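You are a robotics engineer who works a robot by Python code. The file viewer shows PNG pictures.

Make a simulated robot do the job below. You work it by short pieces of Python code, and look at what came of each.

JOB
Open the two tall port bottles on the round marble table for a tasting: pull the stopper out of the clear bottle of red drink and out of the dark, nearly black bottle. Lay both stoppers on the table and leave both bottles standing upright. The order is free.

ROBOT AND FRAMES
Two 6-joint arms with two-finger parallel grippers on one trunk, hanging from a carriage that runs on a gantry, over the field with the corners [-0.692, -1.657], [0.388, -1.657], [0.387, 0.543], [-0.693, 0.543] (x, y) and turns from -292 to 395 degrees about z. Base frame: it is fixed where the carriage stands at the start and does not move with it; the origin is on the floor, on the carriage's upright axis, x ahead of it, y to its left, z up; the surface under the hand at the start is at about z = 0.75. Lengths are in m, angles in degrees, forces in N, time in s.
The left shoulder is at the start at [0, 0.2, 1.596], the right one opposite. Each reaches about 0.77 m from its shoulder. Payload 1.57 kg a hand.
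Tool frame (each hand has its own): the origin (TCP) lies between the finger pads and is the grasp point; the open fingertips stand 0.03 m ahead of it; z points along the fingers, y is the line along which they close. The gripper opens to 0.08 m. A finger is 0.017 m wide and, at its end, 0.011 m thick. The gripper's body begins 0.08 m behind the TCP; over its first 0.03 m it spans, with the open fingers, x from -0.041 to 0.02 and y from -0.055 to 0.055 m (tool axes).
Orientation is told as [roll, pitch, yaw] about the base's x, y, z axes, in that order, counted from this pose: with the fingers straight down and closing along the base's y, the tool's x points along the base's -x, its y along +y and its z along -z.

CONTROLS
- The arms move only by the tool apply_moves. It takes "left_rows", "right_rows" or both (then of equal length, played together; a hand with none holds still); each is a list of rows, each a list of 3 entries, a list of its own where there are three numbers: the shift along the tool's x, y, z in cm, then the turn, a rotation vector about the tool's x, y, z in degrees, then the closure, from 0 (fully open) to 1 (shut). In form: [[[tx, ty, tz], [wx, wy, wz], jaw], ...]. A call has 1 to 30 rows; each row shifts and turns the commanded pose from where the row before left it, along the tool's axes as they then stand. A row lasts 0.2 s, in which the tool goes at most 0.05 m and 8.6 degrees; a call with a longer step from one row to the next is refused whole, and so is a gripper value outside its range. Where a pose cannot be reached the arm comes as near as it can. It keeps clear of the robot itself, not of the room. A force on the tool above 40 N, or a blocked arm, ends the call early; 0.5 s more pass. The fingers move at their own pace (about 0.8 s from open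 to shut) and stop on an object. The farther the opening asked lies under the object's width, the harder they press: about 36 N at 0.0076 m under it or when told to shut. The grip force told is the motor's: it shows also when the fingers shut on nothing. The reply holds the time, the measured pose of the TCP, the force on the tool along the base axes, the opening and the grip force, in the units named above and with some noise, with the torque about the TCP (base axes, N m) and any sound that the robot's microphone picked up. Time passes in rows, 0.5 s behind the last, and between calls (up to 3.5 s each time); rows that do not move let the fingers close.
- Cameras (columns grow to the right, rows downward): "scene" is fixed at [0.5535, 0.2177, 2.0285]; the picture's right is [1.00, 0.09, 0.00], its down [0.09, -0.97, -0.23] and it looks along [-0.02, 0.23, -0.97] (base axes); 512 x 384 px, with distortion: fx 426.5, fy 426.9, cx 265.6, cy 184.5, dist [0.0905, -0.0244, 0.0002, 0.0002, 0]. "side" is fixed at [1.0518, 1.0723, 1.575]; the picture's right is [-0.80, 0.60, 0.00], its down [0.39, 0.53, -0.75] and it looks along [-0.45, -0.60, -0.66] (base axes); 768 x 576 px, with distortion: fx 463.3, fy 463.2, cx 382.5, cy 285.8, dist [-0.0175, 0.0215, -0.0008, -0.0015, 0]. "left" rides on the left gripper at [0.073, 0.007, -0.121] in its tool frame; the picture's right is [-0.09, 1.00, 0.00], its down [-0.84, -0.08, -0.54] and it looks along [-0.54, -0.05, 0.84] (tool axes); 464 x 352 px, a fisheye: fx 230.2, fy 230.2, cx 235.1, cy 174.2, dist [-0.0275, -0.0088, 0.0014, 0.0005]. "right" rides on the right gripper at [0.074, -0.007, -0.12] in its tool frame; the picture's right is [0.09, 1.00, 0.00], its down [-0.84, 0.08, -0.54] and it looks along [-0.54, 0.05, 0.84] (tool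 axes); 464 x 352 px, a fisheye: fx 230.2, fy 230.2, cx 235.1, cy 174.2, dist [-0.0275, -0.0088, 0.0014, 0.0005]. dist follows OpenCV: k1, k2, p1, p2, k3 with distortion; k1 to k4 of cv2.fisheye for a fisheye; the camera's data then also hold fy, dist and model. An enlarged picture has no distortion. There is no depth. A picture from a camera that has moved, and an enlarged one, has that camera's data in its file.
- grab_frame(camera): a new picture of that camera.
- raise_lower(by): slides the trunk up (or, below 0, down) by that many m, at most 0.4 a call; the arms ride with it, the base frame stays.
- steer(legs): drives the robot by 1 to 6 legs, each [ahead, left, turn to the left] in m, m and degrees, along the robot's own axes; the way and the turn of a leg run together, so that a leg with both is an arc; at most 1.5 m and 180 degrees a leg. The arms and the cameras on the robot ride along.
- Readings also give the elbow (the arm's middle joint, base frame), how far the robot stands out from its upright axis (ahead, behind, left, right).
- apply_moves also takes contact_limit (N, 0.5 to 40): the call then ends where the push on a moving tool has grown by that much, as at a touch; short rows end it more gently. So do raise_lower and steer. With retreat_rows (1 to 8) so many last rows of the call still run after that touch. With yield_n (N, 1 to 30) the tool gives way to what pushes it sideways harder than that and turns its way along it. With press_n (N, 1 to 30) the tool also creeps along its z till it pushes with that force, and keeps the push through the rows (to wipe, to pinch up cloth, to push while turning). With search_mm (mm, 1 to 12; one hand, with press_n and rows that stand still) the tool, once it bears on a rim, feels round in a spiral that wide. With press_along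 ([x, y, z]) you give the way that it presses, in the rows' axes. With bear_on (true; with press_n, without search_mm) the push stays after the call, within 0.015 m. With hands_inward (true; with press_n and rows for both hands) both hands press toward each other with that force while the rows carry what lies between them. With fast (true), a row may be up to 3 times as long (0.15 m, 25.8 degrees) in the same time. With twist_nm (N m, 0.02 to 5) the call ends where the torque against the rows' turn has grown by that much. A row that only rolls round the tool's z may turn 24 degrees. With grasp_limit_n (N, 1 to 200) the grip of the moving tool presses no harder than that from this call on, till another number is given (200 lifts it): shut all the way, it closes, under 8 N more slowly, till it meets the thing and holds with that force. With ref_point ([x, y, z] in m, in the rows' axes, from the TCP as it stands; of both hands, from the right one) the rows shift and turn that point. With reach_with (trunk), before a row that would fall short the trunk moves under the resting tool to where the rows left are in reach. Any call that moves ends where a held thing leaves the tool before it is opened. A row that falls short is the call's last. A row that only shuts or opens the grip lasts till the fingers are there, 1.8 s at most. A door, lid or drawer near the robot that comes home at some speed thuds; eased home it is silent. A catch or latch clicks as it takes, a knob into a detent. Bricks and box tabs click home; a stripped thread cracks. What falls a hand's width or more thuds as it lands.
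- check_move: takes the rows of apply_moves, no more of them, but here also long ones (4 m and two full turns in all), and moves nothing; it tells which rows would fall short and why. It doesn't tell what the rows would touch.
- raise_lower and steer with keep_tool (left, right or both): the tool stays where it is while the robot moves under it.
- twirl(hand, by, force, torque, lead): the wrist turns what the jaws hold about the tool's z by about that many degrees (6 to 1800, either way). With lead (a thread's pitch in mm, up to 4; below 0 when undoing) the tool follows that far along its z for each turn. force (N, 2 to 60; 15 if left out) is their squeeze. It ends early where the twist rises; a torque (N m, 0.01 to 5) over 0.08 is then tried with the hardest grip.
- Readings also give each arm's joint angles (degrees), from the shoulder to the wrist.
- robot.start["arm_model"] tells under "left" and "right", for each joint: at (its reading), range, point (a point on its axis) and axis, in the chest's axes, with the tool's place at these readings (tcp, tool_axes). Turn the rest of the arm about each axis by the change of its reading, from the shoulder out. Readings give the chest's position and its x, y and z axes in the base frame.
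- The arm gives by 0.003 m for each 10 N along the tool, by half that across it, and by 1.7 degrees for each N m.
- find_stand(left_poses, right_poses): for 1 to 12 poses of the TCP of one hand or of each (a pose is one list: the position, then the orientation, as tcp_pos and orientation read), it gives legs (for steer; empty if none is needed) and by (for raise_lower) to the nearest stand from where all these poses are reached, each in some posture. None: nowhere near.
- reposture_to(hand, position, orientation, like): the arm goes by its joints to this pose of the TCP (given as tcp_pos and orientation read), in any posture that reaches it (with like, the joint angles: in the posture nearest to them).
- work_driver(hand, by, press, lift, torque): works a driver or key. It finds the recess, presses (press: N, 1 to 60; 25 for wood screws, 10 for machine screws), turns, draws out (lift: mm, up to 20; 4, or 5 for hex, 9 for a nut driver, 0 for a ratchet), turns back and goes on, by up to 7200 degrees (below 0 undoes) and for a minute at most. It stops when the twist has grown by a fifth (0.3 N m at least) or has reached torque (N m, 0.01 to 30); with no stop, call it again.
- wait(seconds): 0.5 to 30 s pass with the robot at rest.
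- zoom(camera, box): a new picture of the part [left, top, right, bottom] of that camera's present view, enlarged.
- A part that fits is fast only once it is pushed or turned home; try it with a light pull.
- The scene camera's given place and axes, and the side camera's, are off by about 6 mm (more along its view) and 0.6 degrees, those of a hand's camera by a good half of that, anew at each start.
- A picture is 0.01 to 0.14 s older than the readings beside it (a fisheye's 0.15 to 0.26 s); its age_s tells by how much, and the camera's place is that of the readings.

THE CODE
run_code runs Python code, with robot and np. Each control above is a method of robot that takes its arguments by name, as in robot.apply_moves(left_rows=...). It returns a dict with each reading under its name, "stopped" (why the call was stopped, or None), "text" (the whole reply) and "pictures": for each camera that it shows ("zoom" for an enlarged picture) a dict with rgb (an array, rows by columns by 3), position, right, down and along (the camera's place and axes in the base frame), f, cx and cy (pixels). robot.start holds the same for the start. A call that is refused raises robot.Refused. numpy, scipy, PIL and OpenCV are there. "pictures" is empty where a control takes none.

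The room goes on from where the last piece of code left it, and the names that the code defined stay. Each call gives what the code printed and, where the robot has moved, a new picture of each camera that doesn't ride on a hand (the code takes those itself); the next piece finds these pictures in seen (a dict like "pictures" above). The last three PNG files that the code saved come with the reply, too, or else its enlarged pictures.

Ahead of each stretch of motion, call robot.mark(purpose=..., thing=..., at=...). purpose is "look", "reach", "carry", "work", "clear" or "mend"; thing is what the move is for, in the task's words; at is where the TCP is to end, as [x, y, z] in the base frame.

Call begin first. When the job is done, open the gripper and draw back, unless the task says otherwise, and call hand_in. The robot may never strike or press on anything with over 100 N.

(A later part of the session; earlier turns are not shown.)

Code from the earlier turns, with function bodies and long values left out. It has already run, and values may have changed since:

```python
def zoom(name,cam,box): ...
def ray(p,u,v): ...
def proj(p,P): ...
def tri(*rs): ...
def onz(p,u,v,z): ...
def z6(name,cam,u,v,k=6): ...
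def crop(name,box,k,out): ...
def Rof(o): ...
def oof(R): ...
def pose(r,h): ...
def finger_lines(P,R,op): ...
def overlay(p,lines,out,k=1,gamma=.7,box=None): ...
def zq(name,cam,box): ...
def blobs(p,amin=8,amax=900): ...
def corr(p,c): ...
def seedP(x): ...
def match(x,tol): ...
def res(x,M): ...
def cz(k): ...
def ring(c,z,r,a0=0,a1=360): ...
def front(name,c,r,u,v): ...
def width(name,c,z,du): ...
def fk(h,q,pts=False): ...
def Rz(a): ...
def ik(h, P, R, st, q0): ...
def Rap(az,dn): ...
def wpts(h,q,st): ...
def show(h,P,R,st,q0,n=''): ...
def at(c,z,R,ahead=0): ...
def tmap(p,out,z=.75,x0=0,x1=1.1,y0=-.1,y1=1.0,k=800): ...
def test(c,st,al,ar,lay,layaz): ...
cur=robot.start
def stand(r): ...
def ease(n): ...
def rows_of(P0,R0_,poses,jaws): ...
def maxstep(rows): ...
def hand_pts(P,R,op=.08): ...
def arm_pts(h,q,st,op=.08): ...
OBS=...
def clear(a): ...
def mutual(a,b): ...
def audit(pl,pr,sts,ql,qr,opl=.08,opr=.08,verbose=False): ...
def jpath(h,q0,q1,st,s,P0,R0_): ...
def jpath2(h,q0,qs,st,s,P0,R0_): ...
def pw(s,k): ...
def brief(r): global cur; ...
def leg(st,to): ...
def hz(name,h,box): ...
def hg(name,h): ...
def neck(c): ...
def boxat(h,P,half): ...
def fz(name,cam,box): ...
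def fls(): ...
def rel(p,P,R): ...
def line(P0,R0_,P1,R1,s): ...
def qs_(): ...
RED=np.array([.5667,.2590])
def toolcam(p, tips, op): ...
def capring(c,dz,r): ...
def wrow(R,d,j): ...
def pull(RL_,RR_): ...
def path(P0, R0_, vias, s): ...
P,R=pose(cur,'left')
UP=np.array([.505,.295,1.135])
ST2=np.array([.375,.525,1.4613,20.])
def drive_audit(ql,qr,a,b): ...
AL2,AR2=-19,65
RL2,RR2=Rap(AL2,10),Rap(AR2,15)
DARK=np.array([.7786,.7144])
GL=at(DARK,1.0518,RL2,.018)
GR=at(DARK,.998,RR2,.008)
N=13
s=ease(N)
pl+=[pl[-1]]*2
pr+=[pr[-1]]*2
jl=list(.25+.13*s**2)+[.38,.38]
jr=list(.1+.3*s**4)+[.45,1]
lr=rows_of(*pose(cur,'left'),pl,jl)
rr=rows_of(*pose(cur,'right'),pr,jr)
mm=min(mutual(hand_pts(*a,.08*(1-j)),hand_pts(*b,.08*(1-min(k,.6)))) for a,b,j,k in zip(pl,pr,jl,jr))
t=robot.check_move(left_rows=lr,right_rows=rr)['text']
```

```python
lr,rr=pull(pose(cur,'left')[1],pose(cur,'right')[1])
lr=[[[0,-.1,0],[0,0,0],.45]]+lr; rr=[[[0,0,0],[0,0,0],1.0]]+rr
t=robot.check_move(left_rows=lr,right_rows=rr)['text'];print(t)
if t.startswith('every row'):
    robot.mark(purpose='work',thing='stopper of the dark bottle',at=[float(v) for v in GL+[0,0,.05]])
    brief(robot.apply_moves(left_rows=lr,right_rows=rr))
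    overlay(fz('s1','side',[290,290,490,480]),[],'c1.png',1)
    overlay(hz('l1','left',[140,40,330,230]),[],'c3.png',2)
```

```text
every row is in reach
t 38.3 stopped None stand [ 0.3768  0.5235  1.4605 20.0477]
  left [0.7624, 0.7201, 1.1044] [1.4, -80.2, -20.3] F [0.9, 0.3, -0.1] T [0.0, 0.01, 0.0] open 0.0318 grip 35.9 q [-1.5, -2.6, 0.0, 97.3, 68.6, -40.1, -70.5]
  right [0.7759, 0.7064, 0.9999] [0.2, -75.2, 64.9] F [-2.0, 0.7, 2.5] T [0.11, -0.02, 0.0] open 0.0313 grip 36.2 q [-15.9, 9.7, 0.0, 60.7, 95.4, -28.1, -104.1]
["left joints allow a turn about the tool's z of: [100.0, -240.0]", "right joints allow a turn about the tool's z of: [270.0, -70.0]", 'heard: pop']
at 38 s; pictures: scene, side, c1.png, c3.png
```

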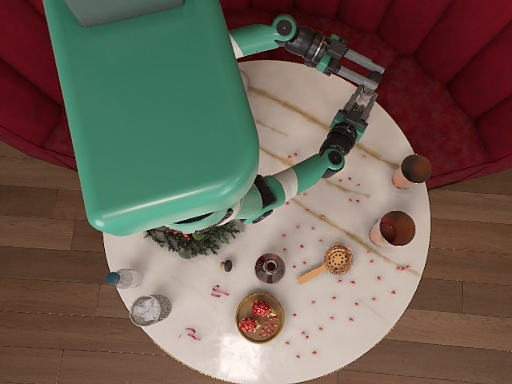

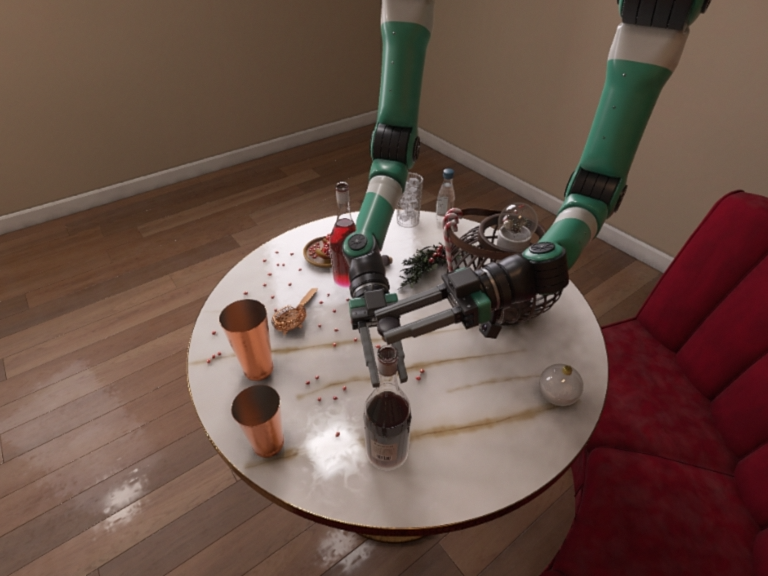

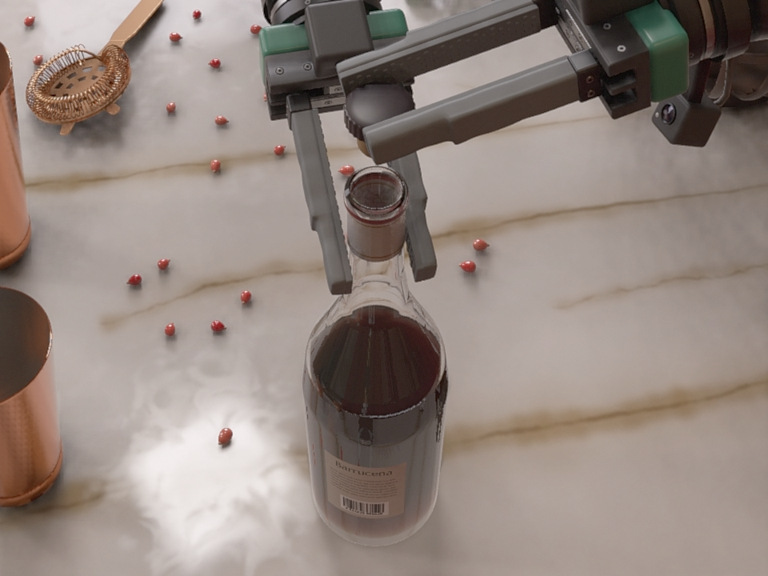

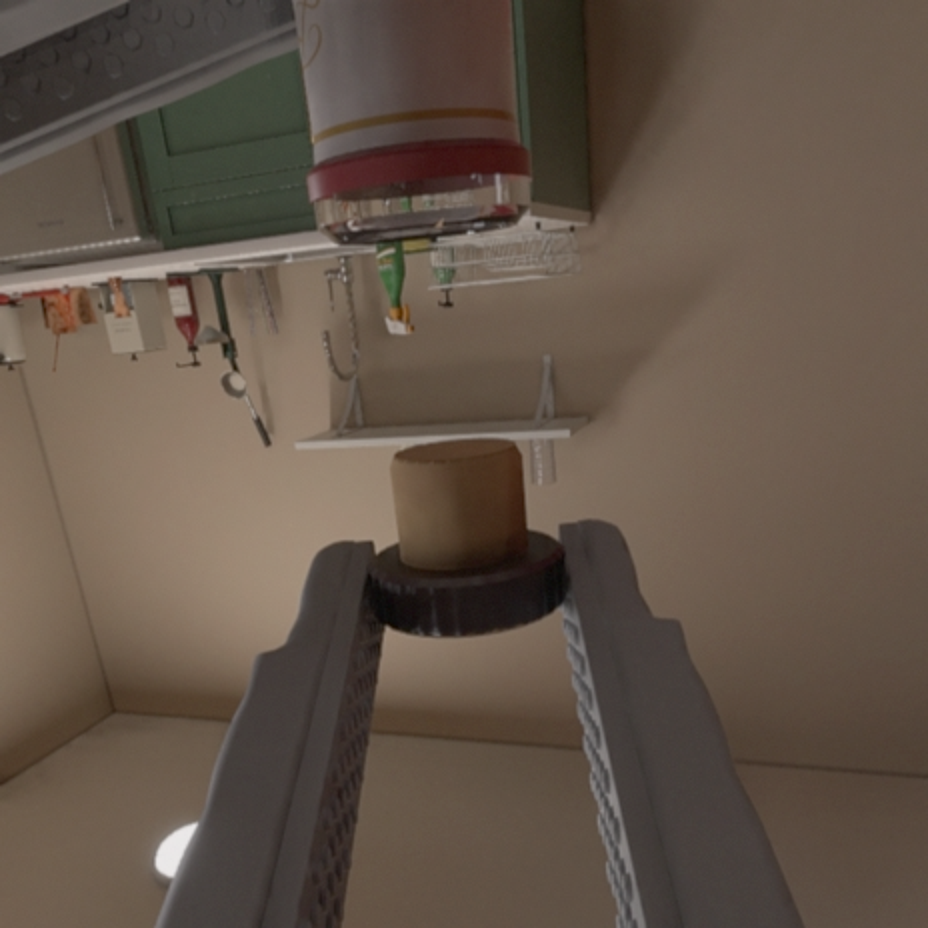

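```python
OBS['darkneck']=(*DARK,.017,1.043)
N=23; s=ease(N); LAY2=np.array([.635,.72,.796]); PR0,RR0=pose(cur,'right')
pl=path(*pose(cur,'left'),[(.30,[.675,.742,1.08],-17,15),(.56,[.64,.735,.96],-12,38),(.81,[.635,.723,.856],-3,65),(1,LAY2,1,82)],s)
pr=[(PR0,RR0)]*4+path(PR0,RR0,[(.5,at(DARK,1.0,RR2,.095),65,15),(1,[.735,.585,1.12],62,11)],ease(14)); pr+=[pr[-1]]*(N-18)
audit(pl,pr,stand(cur),*qs_(),opl=.032,opr=.08)
lr=rows_of(*pose(cur,'left'),pl,[1]*N);rr=rows_of(PR0,RR0,pr,[.45,.2]+[0]*(N-2));print(maxstep(lr),maxstep(rr))
t=robot.check_move(left_rows=lr,right_rows=rr)['text'];print(t)
mm=min(mutual(hand_pts(*a,.032),hand_pts(*b,.08)) for a,b in zip(pl,pr))
if t.startswith('every row') and mm>.025 and maxstep(lr)[1]<8.6:
    robot.mark(purpose='carry',thing='stopper of the dark bottle',at=[.635,.72,.787])
    brief(robot.apply_moves(left_rows=lr,right_rows=rr))
    overlay(hz('l1','left',[120,50,350,250]),[],'c3.png',2)
```

```text
ik err 0.0000 mutual 0.032 {'Rdarkneck': 0.017, 'Rdarksh': 0.024, 'Rdarkbody': 0.043, 'Ldarkneck': 0.046, 'Ldarkbody': 0.071, 'Rredneck': 0.072, 'Ldarksh': 0.08}
(np.float64(3.51), np.float64(6.95)) (np.float64(1.96), np.float64(1.01))
every row is in reach
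t 43.5 stopped None stand [ 0.3768  0.5235  1.4605 20.0477]
  left [0.6358, 0.719, 0.7976] [-0.3, -7.9, 0.9] F [-0.3, -0.3, 0.0] T [0.0, -0.04, 0.01] open 0.0318 grip 35.5 q [-18.4, 17.0, 0.0, 38.6, 0.5, -47.9, -1.0]
  right [0.7345, 0.5862, 1.1202] [0.1, -78.6, 62.2] F [-0.3, -0.3, 0.1] T [0.02, 0.0, -0.02] open 0.0799 grip 0.1 q [3.7, -14.4, 0.0, 113.7, 66.6, -50.1, -67.6]
["left joints allow a turn about the tool's z of: [170.0, -170.0]", "right joints allow a turn about the tool's z of: [240.0, -100.0]"]
at 44 s; pictures: scene, side, c3.png
```

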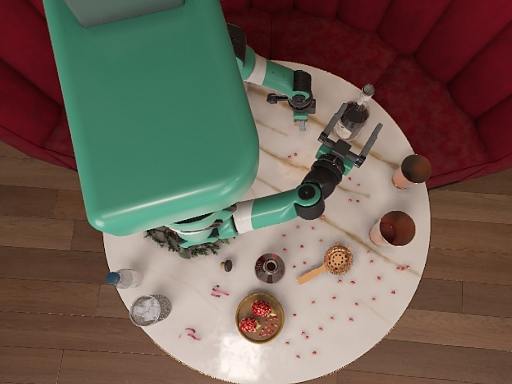

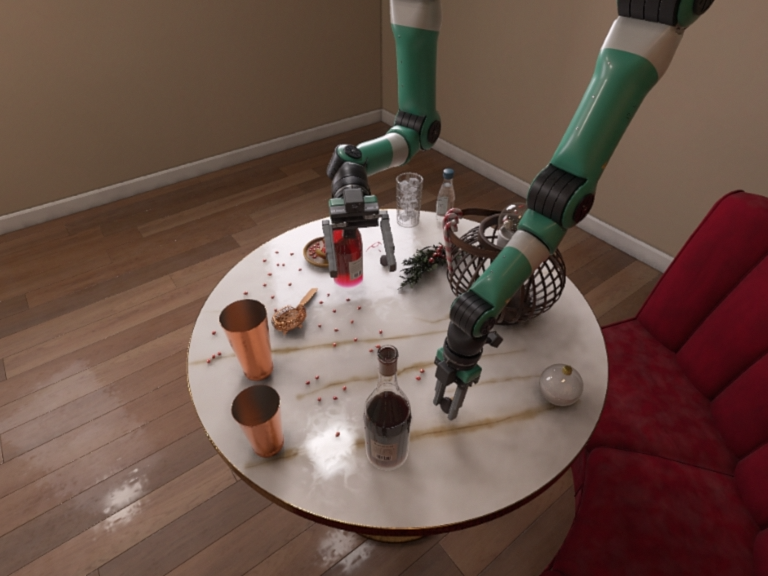

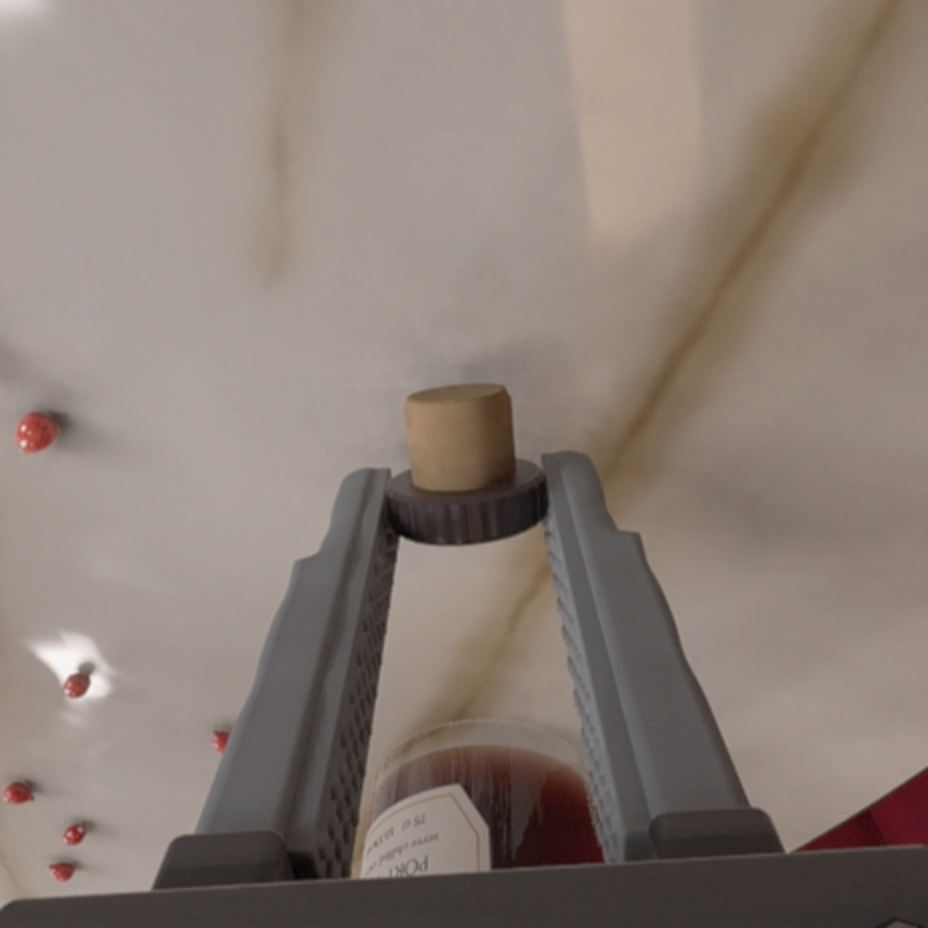

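```python
P,R=pose(cur,'left')
rows=[wrow(R,[0,0,-d],1.0) for d in [.004,.003,.002,.0015,.0015,.0015,.0015,.0015]]
brief(robot.apply_moves(left_rows=rows,contact_limit=2.5))
P,R=pose(cur,'left')
if cur['stopped'] and P[2]<.7895:
    N=15; s=ease(N); END=np.array([.635,.745,1.04])
    pl=[(P,R)]*4+path(P,R,[(.28,[.635,.722,.845],-1,69),(.7,[.635,.735,.96],-9,41),(1,END,-14,25)],s)
    jl=[.6,.52,.44,.38]+[.34]*3+list(np.linspace(.3,0,N-3))
    audit(pl,[pose(cur,'right')]*len(pl),stand(cur),*qs_())
    lr=rows_of(P,R,pl,jl);print(maxstep(lr))
    t=robot.check_move(left_rows=lr)['text'];print(t)
    if t.startswith('every row') and maxstep(lr)[1]<8.6:
        robot.mark(purpose='clear',thing='stopper of the dark bottle',at=[float(v) for v in END])
        brief(robot.apply_moves(left_rows=lr))
        overlay(fz('s1','side',[320,325,520,480]),[ring(DARK,.75,.039),ring(DARK,1.0343,.016)],'c1.png',1)
        overlay(fz('t1','scene',[200,230,310,310]),[ring(RED,1.042,.016)],'c2.png',2)
```

```text
t 45.5 stopped stopped in row 7 (left hand): the force on the tool changed by as much as was asked; the commanded pose now lies on the row's line, as far along as the tool got stand [ 0.3768  0.5235  1.4605 20.0477]
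  left [0.6356, 0.7184, 0.7864] [-0.3, -7.9, 0.9] F [0.1, -0.6, 0.7] T [0.01, 0.01, 0.01] open 0.0318 grip 35.7 q [-18.4, 22.9, 0.0, 23.6, 0.6, -38.7, -1.1]
  right [0.7344, 0.5862, 1.1202] [0.1, -78.6, 62.2] F [1.2, -0.5, -0.2] T [-0.02, 0.0, -0.01] open 0.0799 grip 0.1 q [3.8, -14.4, 0.0, 113.7, 66.6, -50.1, -67.5]
["left joints allow a turn about the tool's z of: [170.0, -170.0]", "stopped in row 7 (left hand): the force on the tool changed by as much as was asked; the commanded pose now lies on the row's line, as far along as the tool got"]
ik err 0.0000 mutual 0.102 {'Ldarkbody': 0.073, 'Ldarksh': 0.086, 'Llantern': 0.086, 'Rredneck': 0.088, 'Lglobe': 0.089, 'Ldarkneck': 0.096, 'Lbauble': 0.108}
(np.float64(2.73), np.float64(7.1))
every row is in reach
t 50.3 stopped None stand [ 0.3768  0.5235  1.4605 20.0477]
  left [0.6343, 0.7461, 1.0398] [-0.1, -64.9, -14.1] F [0.8, 0.0, 0.0] T [0.03, -0.01, 0.01] open 0.0795 grip 0.1 q [13.4, -21.9, 0.0, 112.1, 57.4, -52.5, -68.6]
  right [0.7344, 0.5862, 1.1202] [0.1, -78.6, 62.2] F [0.3, -0.2, -0.3] T [0.01, 0.02, 0.0] open 0.0799 grip 0.0 q [3.8, -14.4, 0.0, 113.7, 66.6, -50.1, -67.6]
["left joints allow a turn about the tool's z of: [100.0, -240.0]"]
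at 50 s; pictures: scene, side, c1.png, c2.png
```

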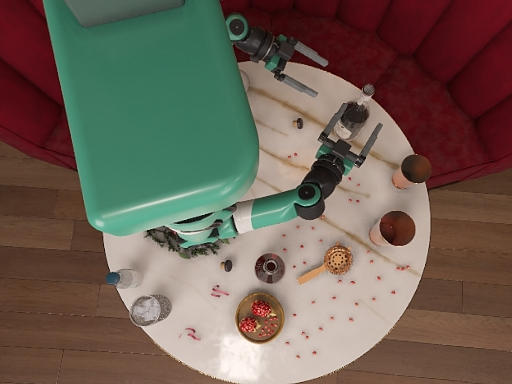

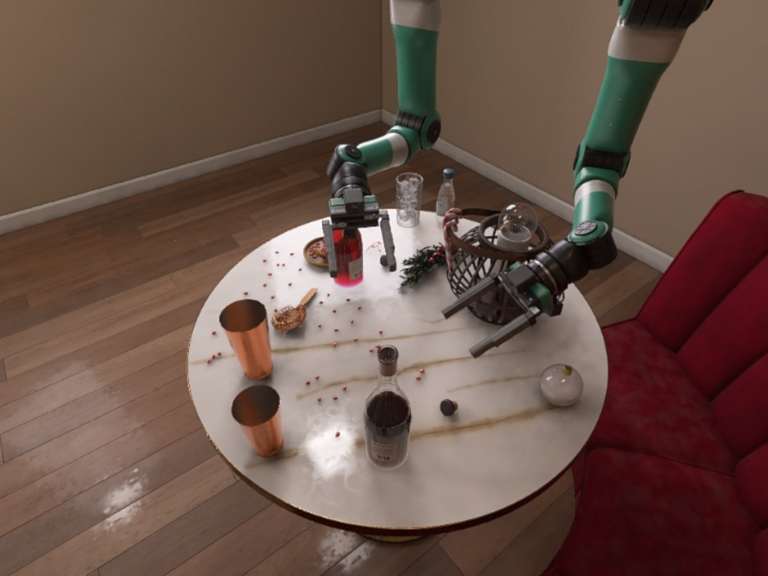

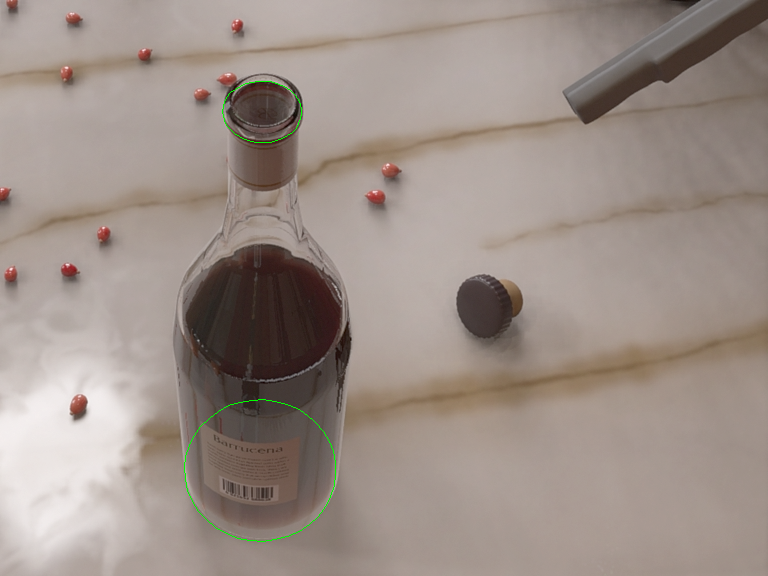

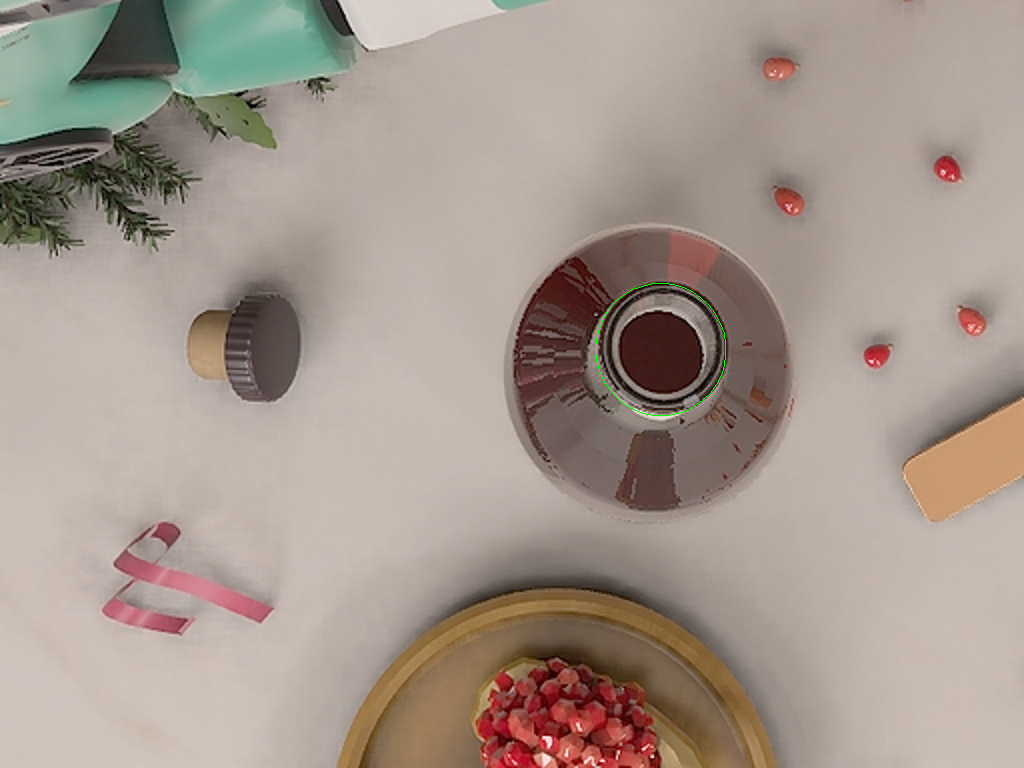

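Request:
hand_in()

```text
Handed in.
```

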